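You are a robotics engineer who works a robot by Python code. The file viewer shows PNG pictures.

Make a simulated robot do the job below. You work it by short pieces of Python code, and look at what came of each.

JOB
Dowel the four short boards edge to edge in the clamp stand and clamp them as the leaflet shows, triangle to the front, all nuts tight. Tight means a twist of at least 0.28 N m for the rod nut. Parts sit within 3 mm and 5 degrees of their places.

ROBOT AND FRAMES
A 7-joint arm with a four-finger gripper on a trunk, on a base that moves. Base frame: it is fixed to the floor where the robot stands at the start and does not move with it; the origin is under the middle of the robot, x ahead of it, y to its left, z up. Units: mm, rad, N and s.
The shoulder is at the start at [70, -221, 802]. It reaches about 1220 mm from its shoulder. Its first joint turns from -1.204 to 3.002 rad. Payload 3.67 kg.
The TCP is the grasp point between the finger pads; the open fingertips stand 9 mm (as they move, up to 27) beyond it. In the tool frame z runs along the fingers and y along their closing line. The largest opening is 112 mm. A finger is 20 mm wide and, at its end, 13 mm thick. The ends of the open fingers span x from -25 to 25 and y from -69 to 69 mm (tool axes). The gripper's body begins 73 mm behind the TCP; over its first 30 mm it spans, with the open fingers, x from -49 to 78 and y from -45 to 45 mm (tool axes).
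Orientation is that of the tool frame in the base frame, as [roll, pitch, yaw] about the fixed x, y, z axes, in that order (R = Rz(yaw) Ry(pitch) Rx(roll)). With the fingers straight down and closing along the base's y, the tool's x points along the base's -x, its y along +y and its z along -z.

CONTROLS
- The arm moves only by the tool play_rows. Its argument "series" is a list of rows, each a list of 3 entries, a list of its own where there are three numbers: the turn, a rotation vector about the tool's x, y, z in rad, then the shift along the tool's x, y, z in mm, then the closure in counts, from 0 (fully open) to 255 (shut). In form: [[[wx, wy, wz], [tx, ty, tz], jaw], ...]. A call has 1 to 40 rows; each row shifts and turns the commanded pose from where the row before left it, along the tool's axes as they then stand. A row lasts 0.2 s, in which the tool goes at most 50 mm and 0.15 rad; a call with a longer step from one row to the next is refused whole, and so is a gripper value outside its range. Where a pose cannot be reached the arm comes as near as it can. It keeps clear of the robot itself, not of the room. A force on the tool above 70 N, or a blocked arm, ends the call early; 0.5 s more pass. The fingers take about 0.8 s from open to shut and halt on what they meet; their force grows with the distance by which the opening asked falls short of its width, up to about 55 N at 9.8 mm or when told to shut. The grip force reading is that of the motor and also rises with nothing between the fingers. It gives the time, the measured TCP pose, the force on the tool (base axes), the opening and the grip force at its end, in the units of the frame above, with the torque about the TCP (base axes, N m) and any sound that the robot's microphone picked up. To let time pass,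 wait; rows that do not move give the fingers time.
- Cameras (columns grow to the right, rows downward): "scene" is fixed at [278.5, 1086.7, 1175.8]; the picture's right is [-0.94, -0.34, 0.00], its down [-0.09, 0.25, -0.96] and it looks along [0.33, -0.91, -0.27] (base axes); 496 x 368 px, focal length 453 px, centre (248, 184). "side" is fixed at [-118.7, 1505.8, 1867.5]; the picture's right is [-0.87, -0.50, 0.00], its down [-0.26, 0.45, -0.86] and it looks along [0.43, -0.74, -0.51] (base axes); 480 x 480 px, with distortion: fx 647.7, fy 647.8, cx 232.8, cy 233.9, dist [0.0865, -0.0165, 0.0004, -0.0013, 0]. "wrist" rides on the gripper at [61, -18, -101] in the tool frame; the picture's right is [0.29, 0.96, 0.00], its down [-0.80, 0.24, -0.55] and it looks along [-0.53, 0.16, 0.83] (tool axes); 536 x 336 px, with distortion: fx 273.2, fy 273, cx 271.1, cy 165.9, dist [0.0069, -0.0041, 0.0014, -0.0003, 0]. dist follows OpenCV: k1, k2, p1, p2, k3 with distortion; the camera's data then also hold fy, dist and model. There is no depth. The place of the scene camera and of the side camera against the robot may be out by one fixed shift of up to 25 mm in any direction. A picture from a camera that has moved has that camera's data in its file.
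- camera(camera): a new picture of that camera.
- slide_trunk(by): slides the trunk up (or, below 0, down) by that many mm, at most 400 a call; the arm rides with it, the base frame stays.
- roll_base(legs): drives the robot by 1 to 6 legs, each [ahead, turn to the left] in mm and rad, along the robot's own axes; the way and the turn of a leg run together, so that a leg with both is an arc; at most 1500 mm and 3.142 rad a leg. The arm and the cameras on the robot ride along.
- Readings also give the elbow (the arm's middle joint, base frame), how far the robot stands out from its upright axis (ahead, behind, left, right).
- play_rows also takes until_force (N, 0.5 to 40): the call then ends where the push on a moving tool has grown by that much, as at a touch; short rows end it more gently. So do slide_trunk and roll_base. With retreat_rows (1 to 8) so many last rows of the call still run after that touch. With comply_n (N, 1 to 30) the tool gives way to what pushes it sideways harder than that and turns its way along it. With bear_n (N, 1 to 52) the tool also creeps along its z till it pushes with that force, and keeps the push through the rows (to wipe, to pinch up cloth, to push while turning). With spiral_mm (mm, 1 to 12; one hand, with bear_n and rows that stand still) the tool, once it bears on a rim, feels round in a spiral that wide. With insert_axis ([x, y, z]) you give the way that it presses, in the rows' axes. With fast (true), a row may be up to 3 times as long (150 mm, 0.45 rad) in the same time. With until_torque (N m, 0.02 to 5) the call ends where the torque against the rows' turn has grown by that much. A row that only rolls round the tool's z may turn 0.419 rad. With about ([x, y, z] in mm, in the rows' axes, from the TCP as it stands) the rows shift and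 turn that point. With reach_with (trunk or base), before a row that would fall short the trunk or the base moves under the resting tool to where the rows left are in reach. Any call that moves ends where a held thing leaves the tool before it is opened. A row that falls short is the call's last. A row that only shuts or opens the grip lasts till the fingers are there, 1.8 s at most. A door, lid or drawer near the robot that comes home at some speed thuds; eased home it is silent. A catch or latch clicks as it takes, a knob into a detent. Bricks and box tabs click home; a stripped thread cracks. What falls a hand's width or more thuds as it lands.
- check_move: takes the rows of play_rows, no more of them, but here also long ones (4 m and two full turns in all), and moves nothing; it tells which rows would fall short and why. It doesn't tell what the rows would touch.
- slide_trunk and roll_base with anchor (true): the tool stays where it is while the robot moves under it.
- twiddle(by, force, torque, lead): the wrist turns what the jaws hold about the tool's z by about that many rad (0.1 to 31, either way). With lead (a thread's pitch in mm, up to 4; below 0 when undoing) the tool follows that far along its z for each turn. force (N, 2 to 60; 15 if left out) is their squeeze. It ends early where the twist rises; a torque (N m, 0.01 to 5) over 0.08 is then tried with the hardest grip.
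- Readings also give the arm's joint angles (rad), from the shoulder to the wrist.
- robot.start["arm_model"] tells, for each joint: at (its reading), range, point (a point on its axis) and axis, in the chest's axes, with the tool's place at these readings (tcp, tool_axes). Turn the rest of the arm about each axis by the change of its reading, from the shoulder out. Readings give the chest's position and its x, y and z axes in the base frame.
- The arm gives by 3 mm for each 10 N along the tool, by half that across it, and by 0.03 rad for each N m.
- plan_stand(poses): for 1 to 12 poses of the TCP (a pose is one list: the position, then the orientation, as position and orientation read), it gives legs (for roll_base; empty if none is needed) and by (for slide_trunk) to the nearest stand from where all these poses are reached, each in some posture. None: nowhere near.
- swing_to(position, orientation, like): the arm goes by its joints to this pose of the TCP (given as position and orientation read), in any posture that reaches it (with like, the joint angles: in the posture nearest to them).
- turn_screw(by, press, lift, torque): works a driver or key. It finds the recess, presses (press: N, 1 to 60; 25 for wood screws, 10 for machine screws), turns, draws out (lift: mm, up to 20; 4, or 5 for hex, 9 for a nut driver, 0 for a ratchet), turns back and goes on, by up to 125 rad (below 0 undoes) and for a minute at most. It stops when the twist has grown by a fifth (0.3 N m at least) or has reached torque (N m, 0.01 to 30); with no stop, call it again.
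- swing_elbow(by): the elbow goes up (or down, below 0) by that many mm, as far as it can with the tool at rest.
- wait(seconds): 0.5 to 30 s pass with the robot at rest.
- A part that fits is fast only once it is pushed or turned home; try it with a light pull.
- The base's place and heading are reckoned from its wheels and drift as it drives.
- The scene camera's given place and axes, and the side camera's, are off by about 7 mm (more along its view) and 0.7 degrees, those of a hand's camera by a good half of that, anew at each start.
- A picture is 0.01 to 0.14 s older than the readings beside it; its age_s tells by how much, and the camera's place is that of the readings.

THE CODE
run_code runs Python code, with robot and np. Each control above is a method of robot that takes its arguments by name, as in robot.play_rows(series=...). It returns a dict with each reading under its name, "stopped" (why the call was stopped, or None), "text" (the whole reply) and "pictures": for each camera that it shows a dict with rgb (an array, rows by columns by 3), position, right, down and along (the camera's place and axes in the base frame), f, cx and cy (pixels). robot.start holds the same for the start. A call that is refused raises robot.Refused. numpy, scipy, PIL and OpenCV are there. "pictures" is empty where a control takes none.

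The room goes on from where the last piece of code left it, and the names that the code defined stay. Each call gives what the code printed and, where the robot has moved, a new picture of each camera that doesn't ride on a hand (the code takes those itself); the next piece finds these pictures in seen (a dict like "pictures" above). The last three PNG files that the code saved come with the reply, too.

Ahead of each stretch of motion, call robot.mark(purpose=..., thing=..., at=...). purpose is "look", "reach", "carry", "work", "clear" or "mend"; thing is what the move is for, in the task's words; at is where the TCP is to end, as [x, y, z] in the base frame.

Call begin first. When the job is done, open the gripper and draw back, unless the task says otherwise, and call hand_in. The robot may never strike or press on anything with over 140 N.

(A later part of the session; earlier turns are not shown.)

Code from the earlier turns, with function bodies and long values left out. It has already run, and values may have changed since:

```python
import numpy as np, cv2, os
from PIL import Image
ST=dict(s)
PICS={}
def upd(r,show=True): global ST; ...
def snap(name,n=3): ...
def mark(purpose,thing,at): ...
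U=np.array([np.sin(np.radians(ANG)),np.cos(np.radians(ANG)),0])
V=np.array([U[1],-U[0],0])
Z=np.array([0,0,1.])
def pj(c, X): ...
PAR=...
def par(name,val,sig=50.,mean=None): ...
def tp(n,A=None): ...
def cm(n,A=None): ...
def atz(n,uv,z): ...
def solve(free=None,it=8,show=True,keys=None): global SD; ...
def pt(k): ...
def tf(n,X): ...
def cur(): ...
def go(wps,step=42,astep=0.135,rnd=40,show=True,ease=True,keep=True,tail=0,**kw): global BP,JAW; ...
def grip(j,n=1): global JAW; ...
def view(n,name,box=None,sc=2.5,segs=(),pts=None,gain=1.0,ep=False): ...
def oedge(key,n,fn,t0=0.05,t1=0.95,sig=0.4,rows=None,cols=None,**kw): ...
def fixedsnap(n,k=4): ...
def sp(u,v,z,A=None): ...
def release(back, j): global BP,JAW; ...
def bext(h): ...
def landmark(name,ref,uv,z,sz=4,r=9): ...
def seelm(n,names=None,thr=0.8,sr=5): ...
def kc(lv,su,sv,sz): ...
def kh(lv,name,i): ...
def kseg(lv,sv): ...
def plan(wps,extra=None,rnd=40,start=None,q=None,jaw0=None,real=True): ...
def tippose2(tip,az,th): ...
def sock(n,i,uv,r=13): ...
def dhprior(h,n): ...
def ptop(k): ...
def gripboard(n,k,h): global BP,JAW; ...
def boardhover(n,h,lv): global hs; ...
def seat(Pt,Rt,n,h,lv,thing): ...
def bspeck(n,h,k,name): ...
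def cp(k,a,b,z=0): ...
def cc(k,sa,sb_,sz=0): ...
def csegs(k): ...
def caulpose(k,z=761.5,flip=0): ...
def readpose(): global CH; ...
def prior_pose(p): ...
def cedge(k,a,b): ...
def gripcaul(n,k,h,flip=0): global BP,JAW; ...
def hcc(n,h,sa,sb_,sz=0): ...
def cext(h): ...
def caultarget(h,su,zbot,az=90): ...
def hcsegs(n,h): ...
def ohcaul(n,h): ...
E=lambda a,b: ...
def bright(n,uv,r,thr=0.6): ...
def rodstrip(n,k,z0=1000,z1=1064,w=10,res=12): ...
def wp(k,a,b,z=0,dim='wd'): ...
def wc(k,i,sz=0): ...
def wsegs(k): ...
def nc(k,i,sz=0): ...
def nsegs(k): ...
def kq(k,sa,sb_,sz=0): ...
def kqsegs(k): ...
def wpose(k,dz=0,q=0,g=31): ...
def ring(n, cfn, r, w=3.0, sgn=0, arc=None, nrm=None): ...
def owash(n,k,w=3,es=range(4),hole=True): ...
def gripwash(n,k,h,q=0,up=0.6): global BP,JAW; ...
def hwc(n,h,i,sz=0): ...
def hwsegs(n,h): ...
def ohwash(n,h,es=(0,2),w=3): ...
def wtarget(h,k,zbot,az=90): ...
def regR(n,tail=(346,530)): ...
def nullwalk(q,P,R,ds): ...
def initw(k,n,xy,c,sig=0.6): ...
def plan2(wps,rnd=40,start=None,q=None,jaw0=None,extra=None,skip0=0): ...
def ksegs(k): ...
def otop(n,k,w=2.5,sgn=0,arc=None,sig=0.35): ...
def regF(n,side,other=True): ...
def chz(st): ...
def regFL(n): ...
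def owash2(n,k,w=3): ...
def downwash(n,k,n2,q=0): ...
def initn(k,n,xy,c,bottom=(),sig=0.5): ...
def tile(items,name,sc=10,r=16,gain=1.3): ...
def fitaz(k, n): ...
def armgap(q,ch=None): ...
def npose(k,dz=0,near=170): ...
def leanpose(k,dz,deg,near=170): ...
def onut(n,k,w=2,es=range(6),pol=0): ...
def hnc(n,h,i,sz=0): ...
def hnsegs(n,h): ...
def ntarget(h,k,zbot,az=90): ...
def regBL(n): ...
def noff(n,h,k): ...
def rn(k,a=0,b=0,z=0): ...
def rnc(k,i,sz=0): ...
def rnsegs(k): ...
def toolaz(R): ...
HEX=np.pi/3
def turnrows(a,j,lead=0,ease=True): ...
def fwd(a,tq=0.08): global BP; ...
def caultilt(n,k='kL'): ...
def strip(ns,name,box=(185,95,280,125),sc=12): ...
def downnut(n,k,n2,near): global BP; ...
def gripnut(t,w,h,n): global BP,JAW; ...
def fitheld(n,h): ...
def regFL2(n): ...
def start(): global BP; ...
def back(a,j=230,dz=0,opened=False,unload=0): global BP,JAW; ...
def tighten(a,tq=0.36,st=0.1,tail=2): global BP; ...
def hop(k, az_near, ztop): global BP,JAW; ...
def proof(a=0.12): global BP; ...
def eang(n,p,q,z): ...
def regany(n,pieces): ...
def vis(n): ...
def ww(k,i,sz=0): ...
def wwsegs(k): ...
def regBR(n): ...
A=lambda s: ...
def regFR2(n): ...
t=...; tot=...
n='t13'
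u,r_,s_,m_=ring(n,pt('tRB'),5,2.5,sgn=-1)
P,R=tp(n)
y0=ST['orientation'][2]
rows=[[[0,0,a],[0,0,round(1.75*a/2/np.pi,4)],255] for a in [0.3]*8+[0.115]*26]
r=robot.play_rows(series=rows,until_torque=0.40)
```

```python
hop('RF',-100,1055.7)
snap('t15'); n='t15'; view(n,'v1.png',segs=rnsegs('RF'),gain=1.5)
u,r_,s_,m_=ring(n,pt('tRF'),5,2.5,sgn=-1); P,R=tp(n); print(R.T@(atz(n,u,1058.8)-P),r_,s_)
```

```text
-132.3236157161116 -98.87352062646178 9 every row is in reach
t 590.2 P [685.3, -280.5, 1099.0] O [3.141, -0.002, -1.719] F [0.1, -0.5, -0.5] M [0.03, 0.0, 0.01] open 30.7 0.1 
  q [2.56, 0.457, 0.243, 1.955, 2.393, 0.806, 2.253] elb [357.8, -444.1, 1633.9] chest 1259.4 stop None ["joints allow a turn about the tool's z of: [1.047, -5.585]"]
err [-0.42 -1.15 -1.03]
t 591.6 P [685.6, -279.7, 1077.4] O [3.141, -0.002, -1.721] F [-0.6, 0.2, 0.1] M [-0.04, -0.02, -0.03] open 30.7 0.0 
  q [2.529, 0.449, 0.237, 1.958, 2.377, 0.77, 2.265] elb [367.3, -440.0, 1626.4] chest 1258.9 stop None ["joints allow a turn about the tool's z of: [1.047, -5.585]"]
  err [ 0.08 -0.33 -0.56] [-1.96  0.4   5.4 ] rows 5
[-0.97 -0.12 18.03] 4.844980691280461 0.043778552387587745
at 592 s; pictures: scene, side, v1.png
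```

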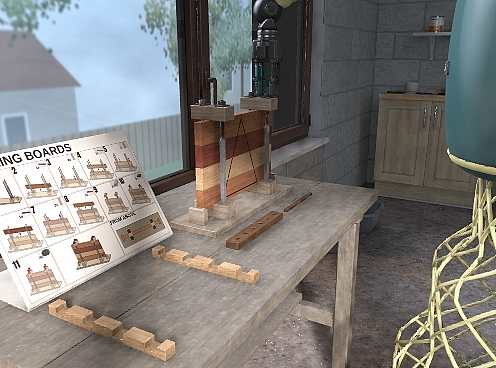

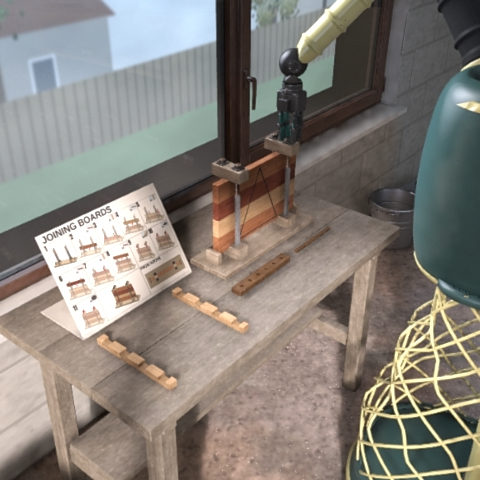

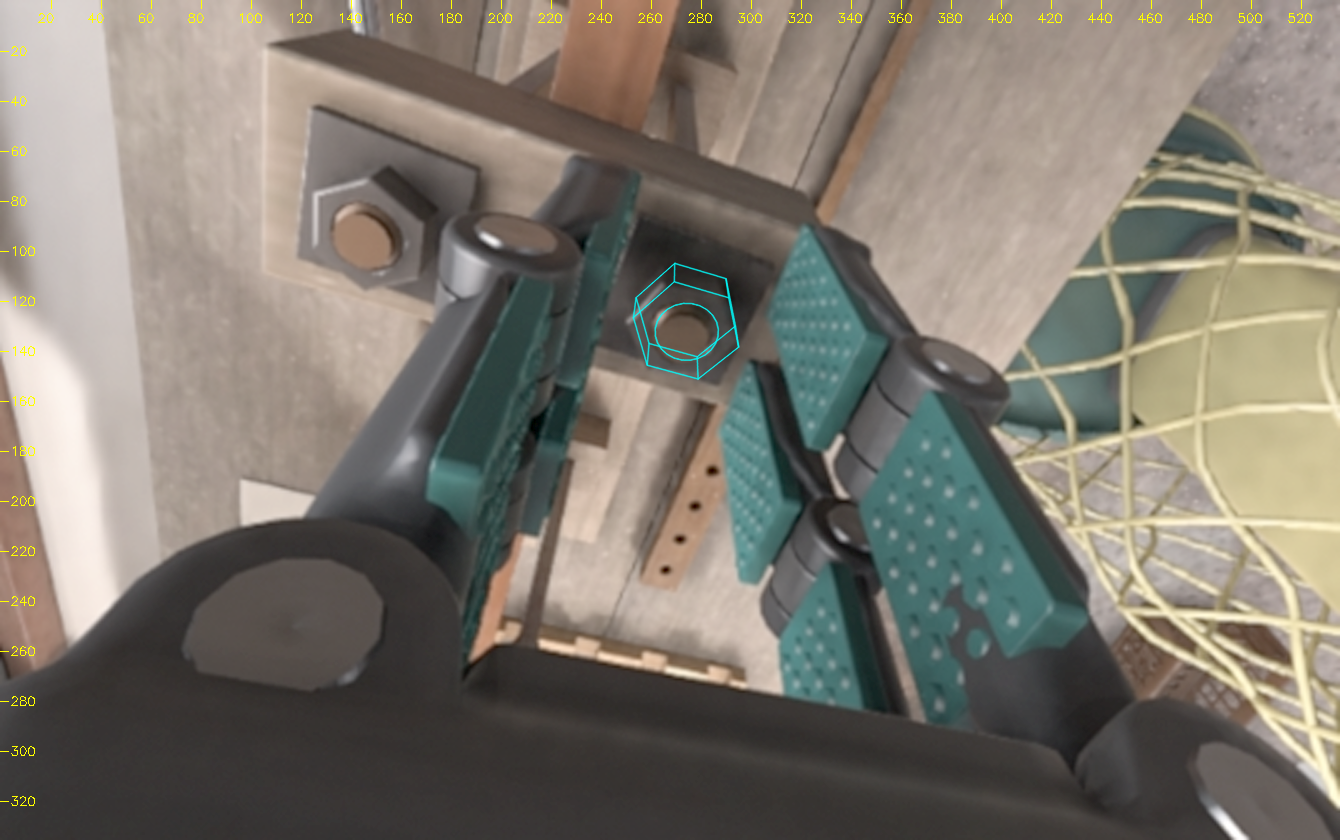

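```python
mark('work','nut',cur()[0])
grip(255); snap('t16'); proof(0.09); snap('t17')
tile([(n,tf(n,[0,0,21.6])(PAR),[]) for n in('t15','t16','t17')],'v1.png',r=32,sc=7,gain=2.1)
```

```text
t 592.1 P [686.2, -278.5, 1077.1] O [-3.141, 0.0, -1.722] F [0.5, 3.1, 0.6] M [-0.04, -0.02, 0.18] open 16.1 55.0 
  q [2.529, 0.449, 0.237, 1.958, 2.379, 0.77, 2.267] elb [373.2, -438.0, 1625.9] chest 1258.9 stop None ['mean force: [0.19, 1.48, 0.83]', "joints allow a turn about the tool's z of: [1.047, -5.585]"]
t 593.4 P [686.2, -278.5, 1077.0] O [3.137, 0.0, -1.805] F [-0.8, 2.2, 0.7] M [-0.09, 0.04, 0.28] open 16.1 54.3 
  q [2.532, 0.435, 0.225, 1.957, 2.405, 0.761, 2.33] elb [371.6, -434.9, 1628.3] chest 1258.8 stop None ["joints allow a turn about the tool's z of: [1.047, -5.585]"]
turned 0.083 twist 0.28
at 593 s; pictures: scene, side, v1.png
```

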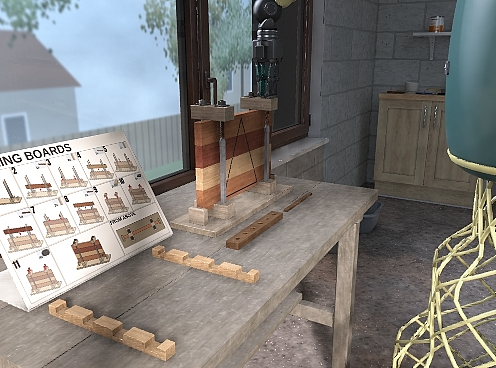

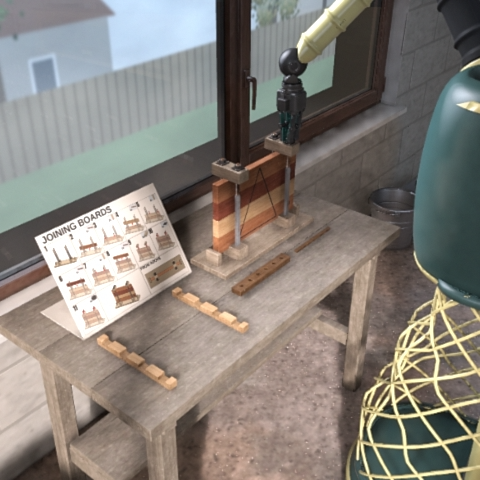

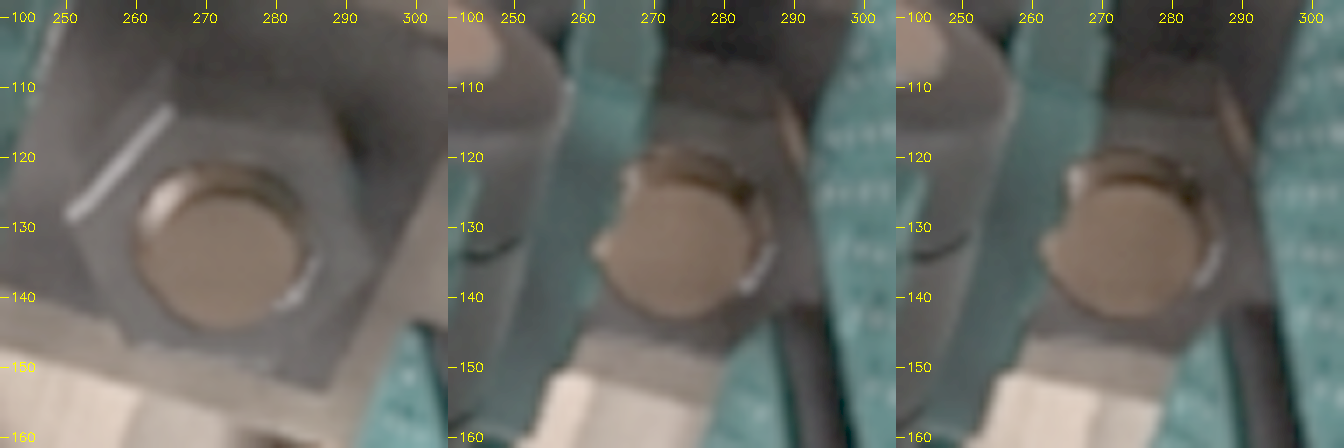

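```python
log=[]
for i in range(6):
    y0=ST['orientation'][2]
    r=robot.play_rows(series=[[[0,0,0.04],[0,0,0.011],255]]*2,until_torque=0.4); upd(r,False); BP=None
    snap('t18%d'%i); print(r['time'],round(y0-r['orientation'][2],3),r['moment'],r['opening'],r['stopped'])
    if r['moment'][2]>0.39 or r['stopped'] or r['opening']>16.6: break
tile([(n,tf(n,[0,0,21.6])(PAR),[]) for n in ['t17']+['t18%d'%j for j in range(i+1)][-3:]],'v1.png',r=26,sc=7,gain=2.2)
```

```text
594.1 0.069 [-0.02, 0.07, 0.48] 16.8 None
at 594 s; pictures: scene, side, v1.png
```

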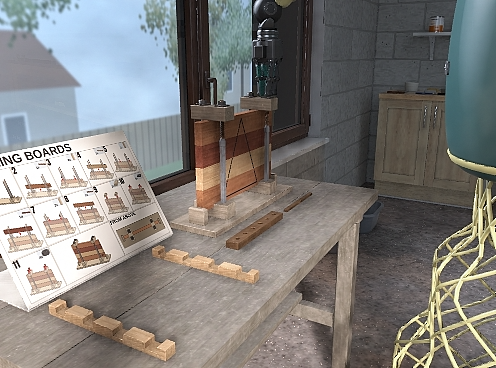

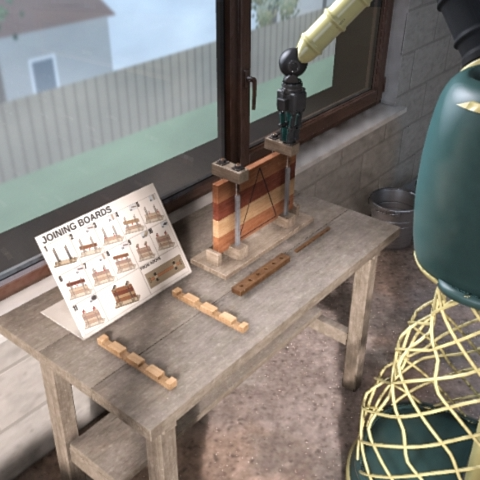

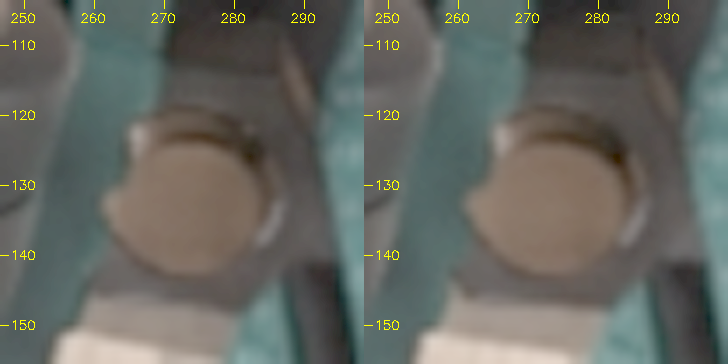

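```python
P0,R0=cur(); mark('clear','nut',P0+Z*60)
r=robot.play_rows(series=release(0,184)); upd(r); JAW=184; BP=None
snap('t19')
def rect(n,k,z,half=20,res=12,gain=2.0):
    T=PAR['t'+k]; g=np.arange(-half,half,1/res); A,B=np.meshgrid(g,g)
    X=np.array([T[0],T[1],z])-A.reshape(-1,1)*U-B.reshape(-1,1)*V; q=pj(cm(n),X).astype(np.float32).reshape(*A.shape,2)
    im=cv2.remap(PICS[n]['rgb'],q[...,0],q[...,1],cv2.INTER_CUBIC); im=(255*(im/255.)**(1/gain)).astype(np.uint8); cv2.putText(im,n+' '+k,(4,16),0,0.55,(255,255,0),1); return im
for n in('t15','t19'):
    oedge(n+'g1',n,kseg(3,1),0.002,0.998,rows=(4,36),w=4); oedge(n+'g2',n,kseg(3,-1),0.002,0.998,rows=(4,46),w=4); otop(n,'RF',w=2.5,sgn=-1); otop(n,'RB',w=3,sgn=-1); solve(free=['p_'+n],show=1.5)
Image.fromarray(np.vstack([np.hstack([rect(n,'RF',1055.7) for n in('t15','t19')]),np.hstack([rect(n,'RB',1045.8) for n in('t15','t19')])])).save('v1.png')
view('t19','v2.png',gain=1.5,segs=wwsegs('RF')+wwsegs('RB'))
```

```text
t 594.6 P [686.6, -279.4, 1076.9] O [3.141, -0.005, -1.892] F [0.3, -0.4, -0.5] M [0.0, 0.01, -0.02] open 31.6 0.0 
  q [2.536, 0.414, 0.208, 1.957, 2.428, 0.747, 2.4] elb [372.7, -421.6, 1632.1] chest 1258.8 stop None ['mean force: [-0.1, 0.42, 0.11]', "joints allow a turn about the tool's z of: [0.873, -5.76]"]
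RF [-1.5  -0.02] 4.84 0.04 43
RB [-0.12  1.19] 4.85 0.05 41
RF [-1.09 -0.  ] 4.81 0.11 41
RB [0.88 0.83] 4.88 0.07 43
at 595 s; pictures: scene, side, v1.png, v2.png
```

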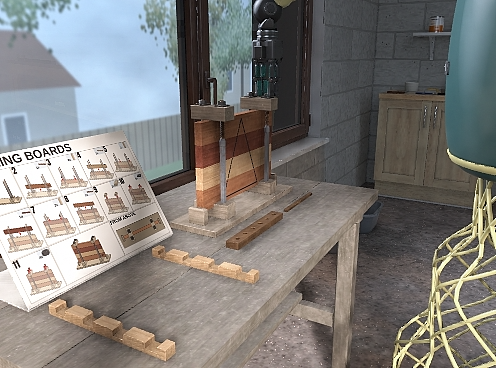

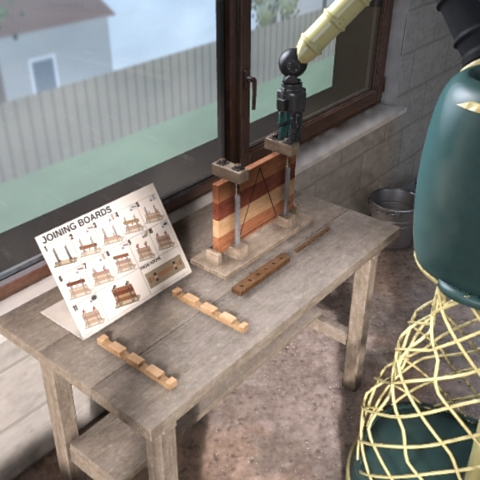

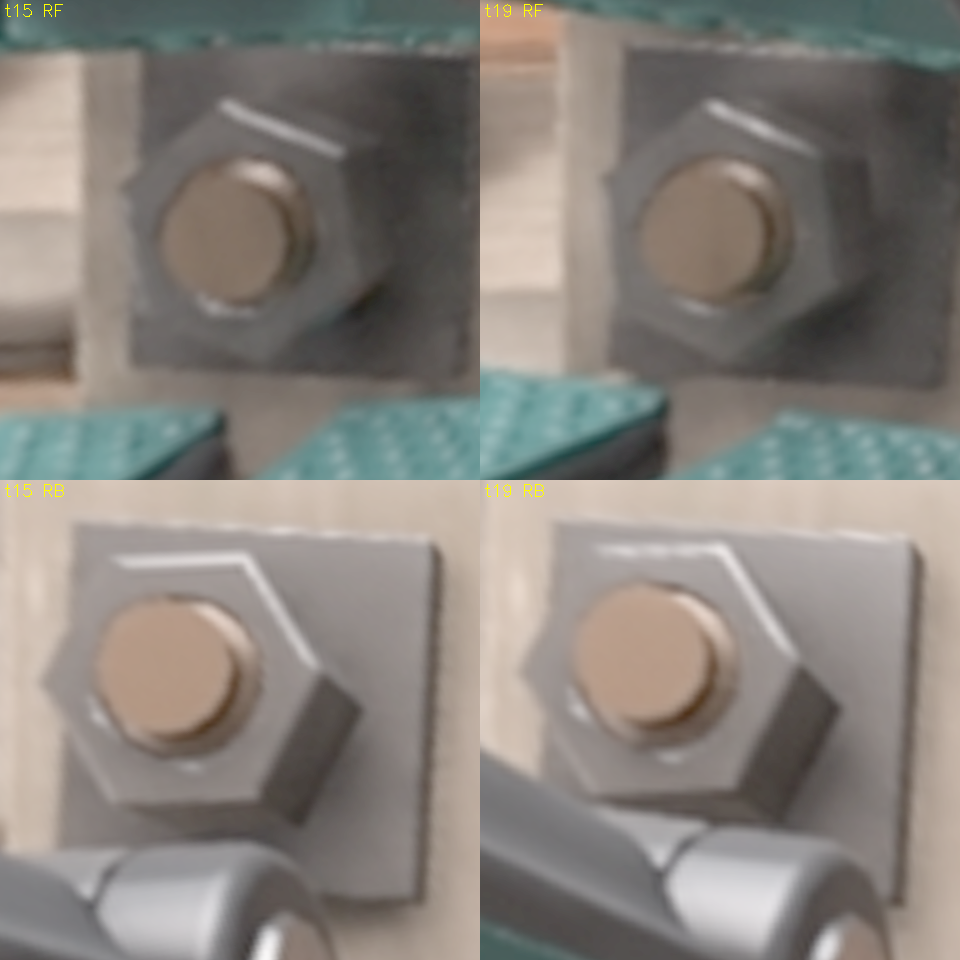

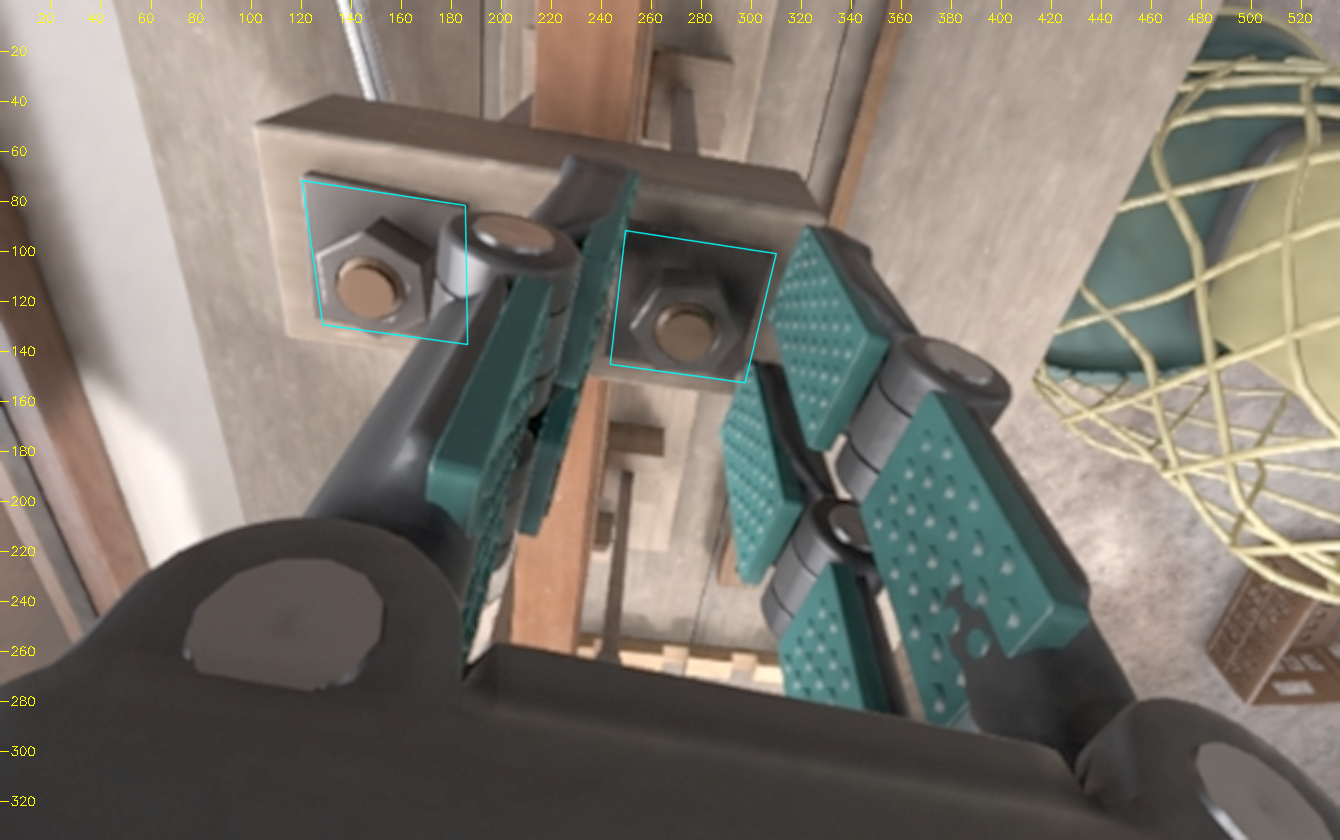

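```python
P0,R0=cur()
print(P0,R0, JAW)
target=sp(-150,-160,1180)
print(target)
wps=[(P0+Z*60,R0,184),(target,R0,0)]
print(plan2(wps,skip0=3))
```

```text
[ 686.22 -279.24 1076.64] [[-0.32 -0.95 -0.  ]
 [-0.95  0.32 -0.  ]
 [ 0.    0.   -1.  ]] 184
[ 554.23 -275.22 1180.  ]
clear {} of 10
arm (253, 'RF') margins [0.08 0.82 2.34 0.29 0.4  1.16 0.56] end [2.89 0.46 0.16 2.23 2.46 0.84 2.44] elbow [ 222. -449. 1702.]
every row is in reach
[2.89 0.46 0.16 2.23 2.46 0.84 2.44]
at 595 s; pictures: scene, side
```

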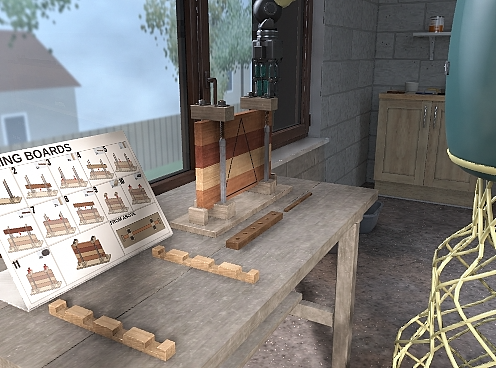

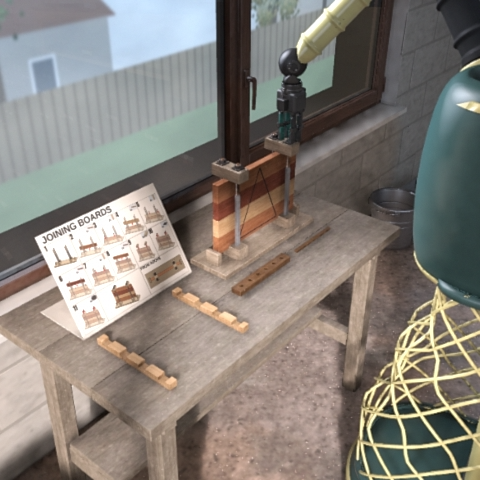

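```python
target=np.array([575.,-278.,1175.])
wps=[(P0+Z*65,R0,184),(target,R0,0)]
print(plan2(wps,skip0=3))
mark('clear','nut',target)
r=go(wps,tail=1)
print(r['text'])
w=robot.camera(camera='wrist')['pictures']['wrist']
from PIL import Image
Image.fromarray(w['rgb']).resize((1072,672),Image.LANCZOS).save('final_wrist.png')
s=robot.camera(camera='scene')['pictures']['scene']
Image.fromarray(s['rgb']).crop((160,50,330,260)).resize((850,1050),Image.LANCZOS).save('final_scene.png')
s=robot.camera(camera='side')['pictures']['side']
Image.fromarray(s['rgb']).crop((175,115,345,305)).resize((850,950),Image.LANCZOS).save('final_side.png')
```

```text
clear {} of 9
arm (253, 'RF') margins [0.12 0.82 2.34 0.33 0.4  1.15 0.57] end [2.85 0.46 0.17 2.18 2.46 0.84 2.43] elbow [ 240. -448. 1696.]
every row is in reach
[2.85 0.46 0.17 2.18 2.46 0.84 2.43]
t 596.3 P [572.6, -277.4, 1176.3] O [-3.141, 0.0, -1.894] F [0.6, -0.2, 0.4] M [0.04, 0.0, 0.0] open 111.9 0.1 
  q [2.855, 0.466, 0.166, 2.19, 2.454, 0.84, 2.431] elb [234.3, -448.9, 1701.6] chest 1258.8 stop None ["joints allow a turn about the tool's z of: [0.873, -5.934]"]
  err [-2.14  0.53  1.49] [ 3.66 -3.47 -0.65] rows 8
time: 596.3
position: [572.6, -277.4, 1176.3]
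orientation: [-3.141, 0.0, -1.894]
force: [0.6, -0.2, 0.4]
moment: [0.04, 0.0, 0.0]
opening: 111.9
grip_force: 0.1
joint angles: [2.855, 0.466, 0.166, 2.19, 2.454, 0.84, 2.431]
elbow: [234.3, -448.9, 1701.6]
joints allow a turn about the tool's z of: [0.873, -5.934]
trunk travel left (down, up): [-708.0, 132.0]
robot x, y, heading: [3.7, -1.3, -0.004]
stands out: [654.0, 280.0, 300.0, 537.0]
chest position: [0.5, -1.5, 1258.8]
chest axes: [[1.0, 0.0001, -0.0001], [-0.0001, 1.0, 0.0003], [0.0001, -0.0003, 1.0]]
at 596 s; pictures: scene, side, final_wrist.png, final_scene.png, final_side.png
```

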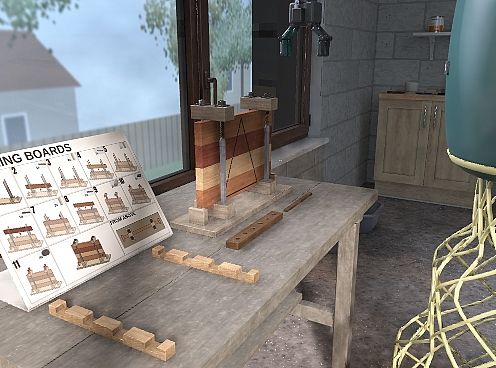

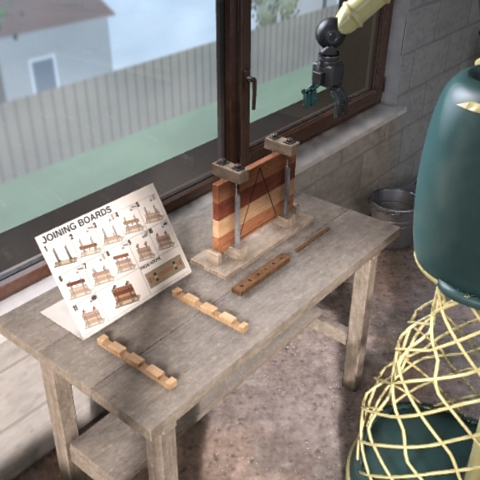

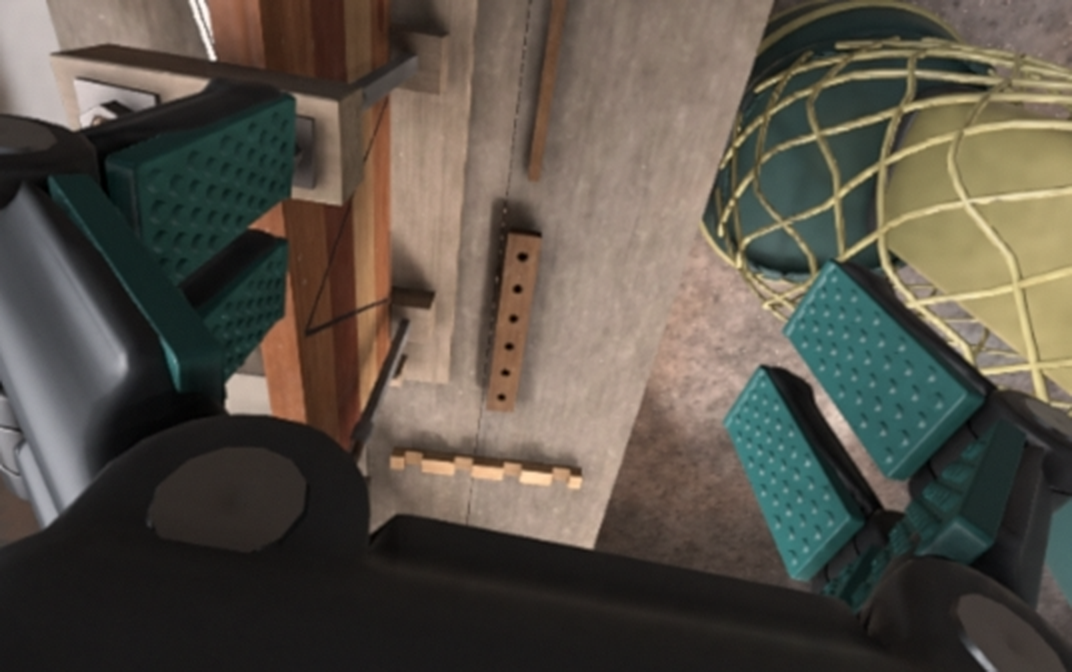

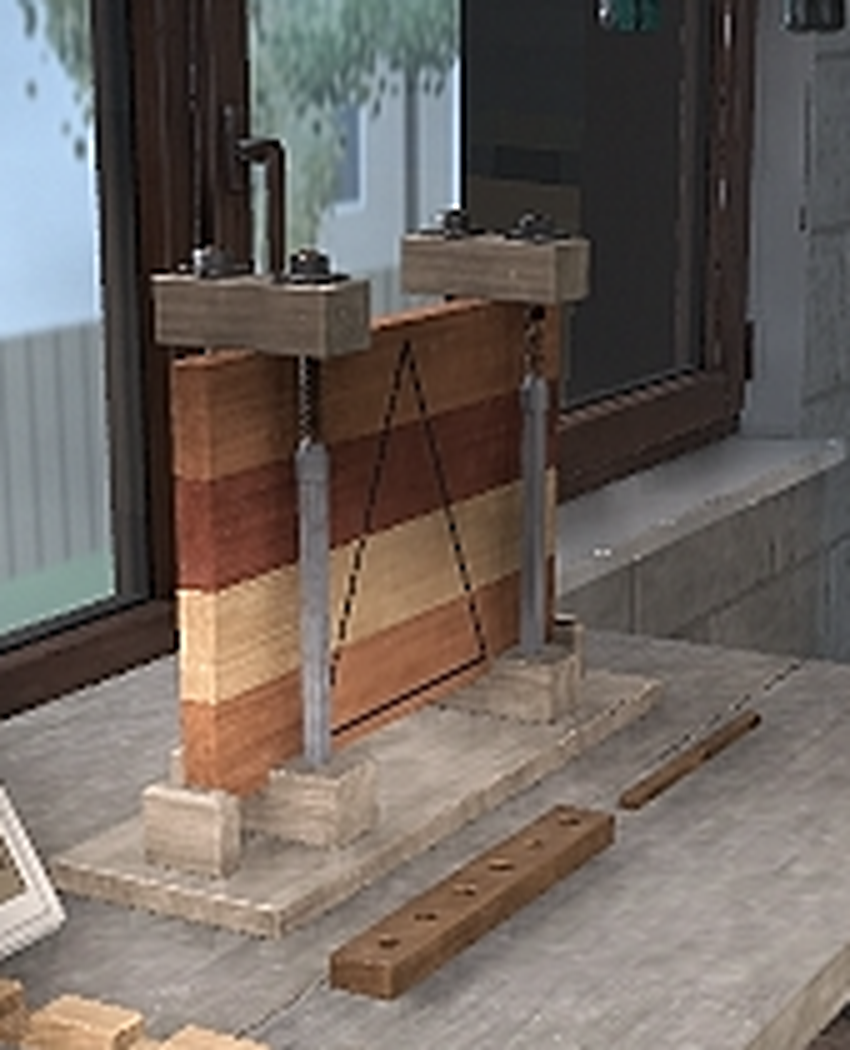

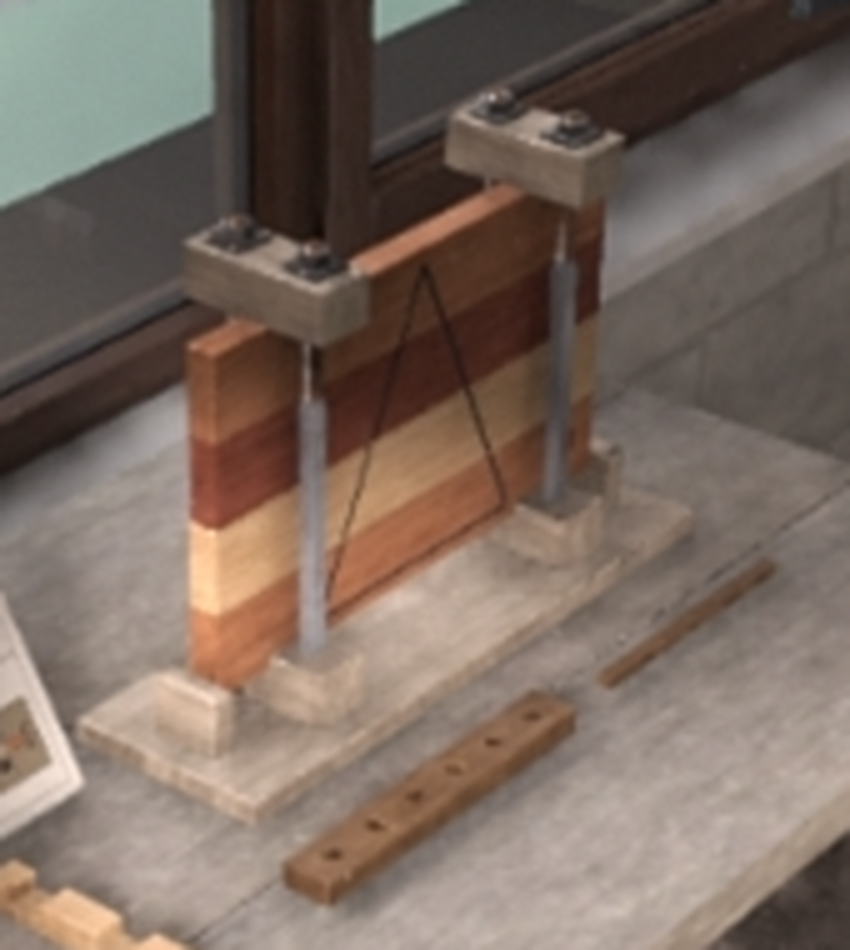

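Request:
hand_in()

```text
Handed in.
```

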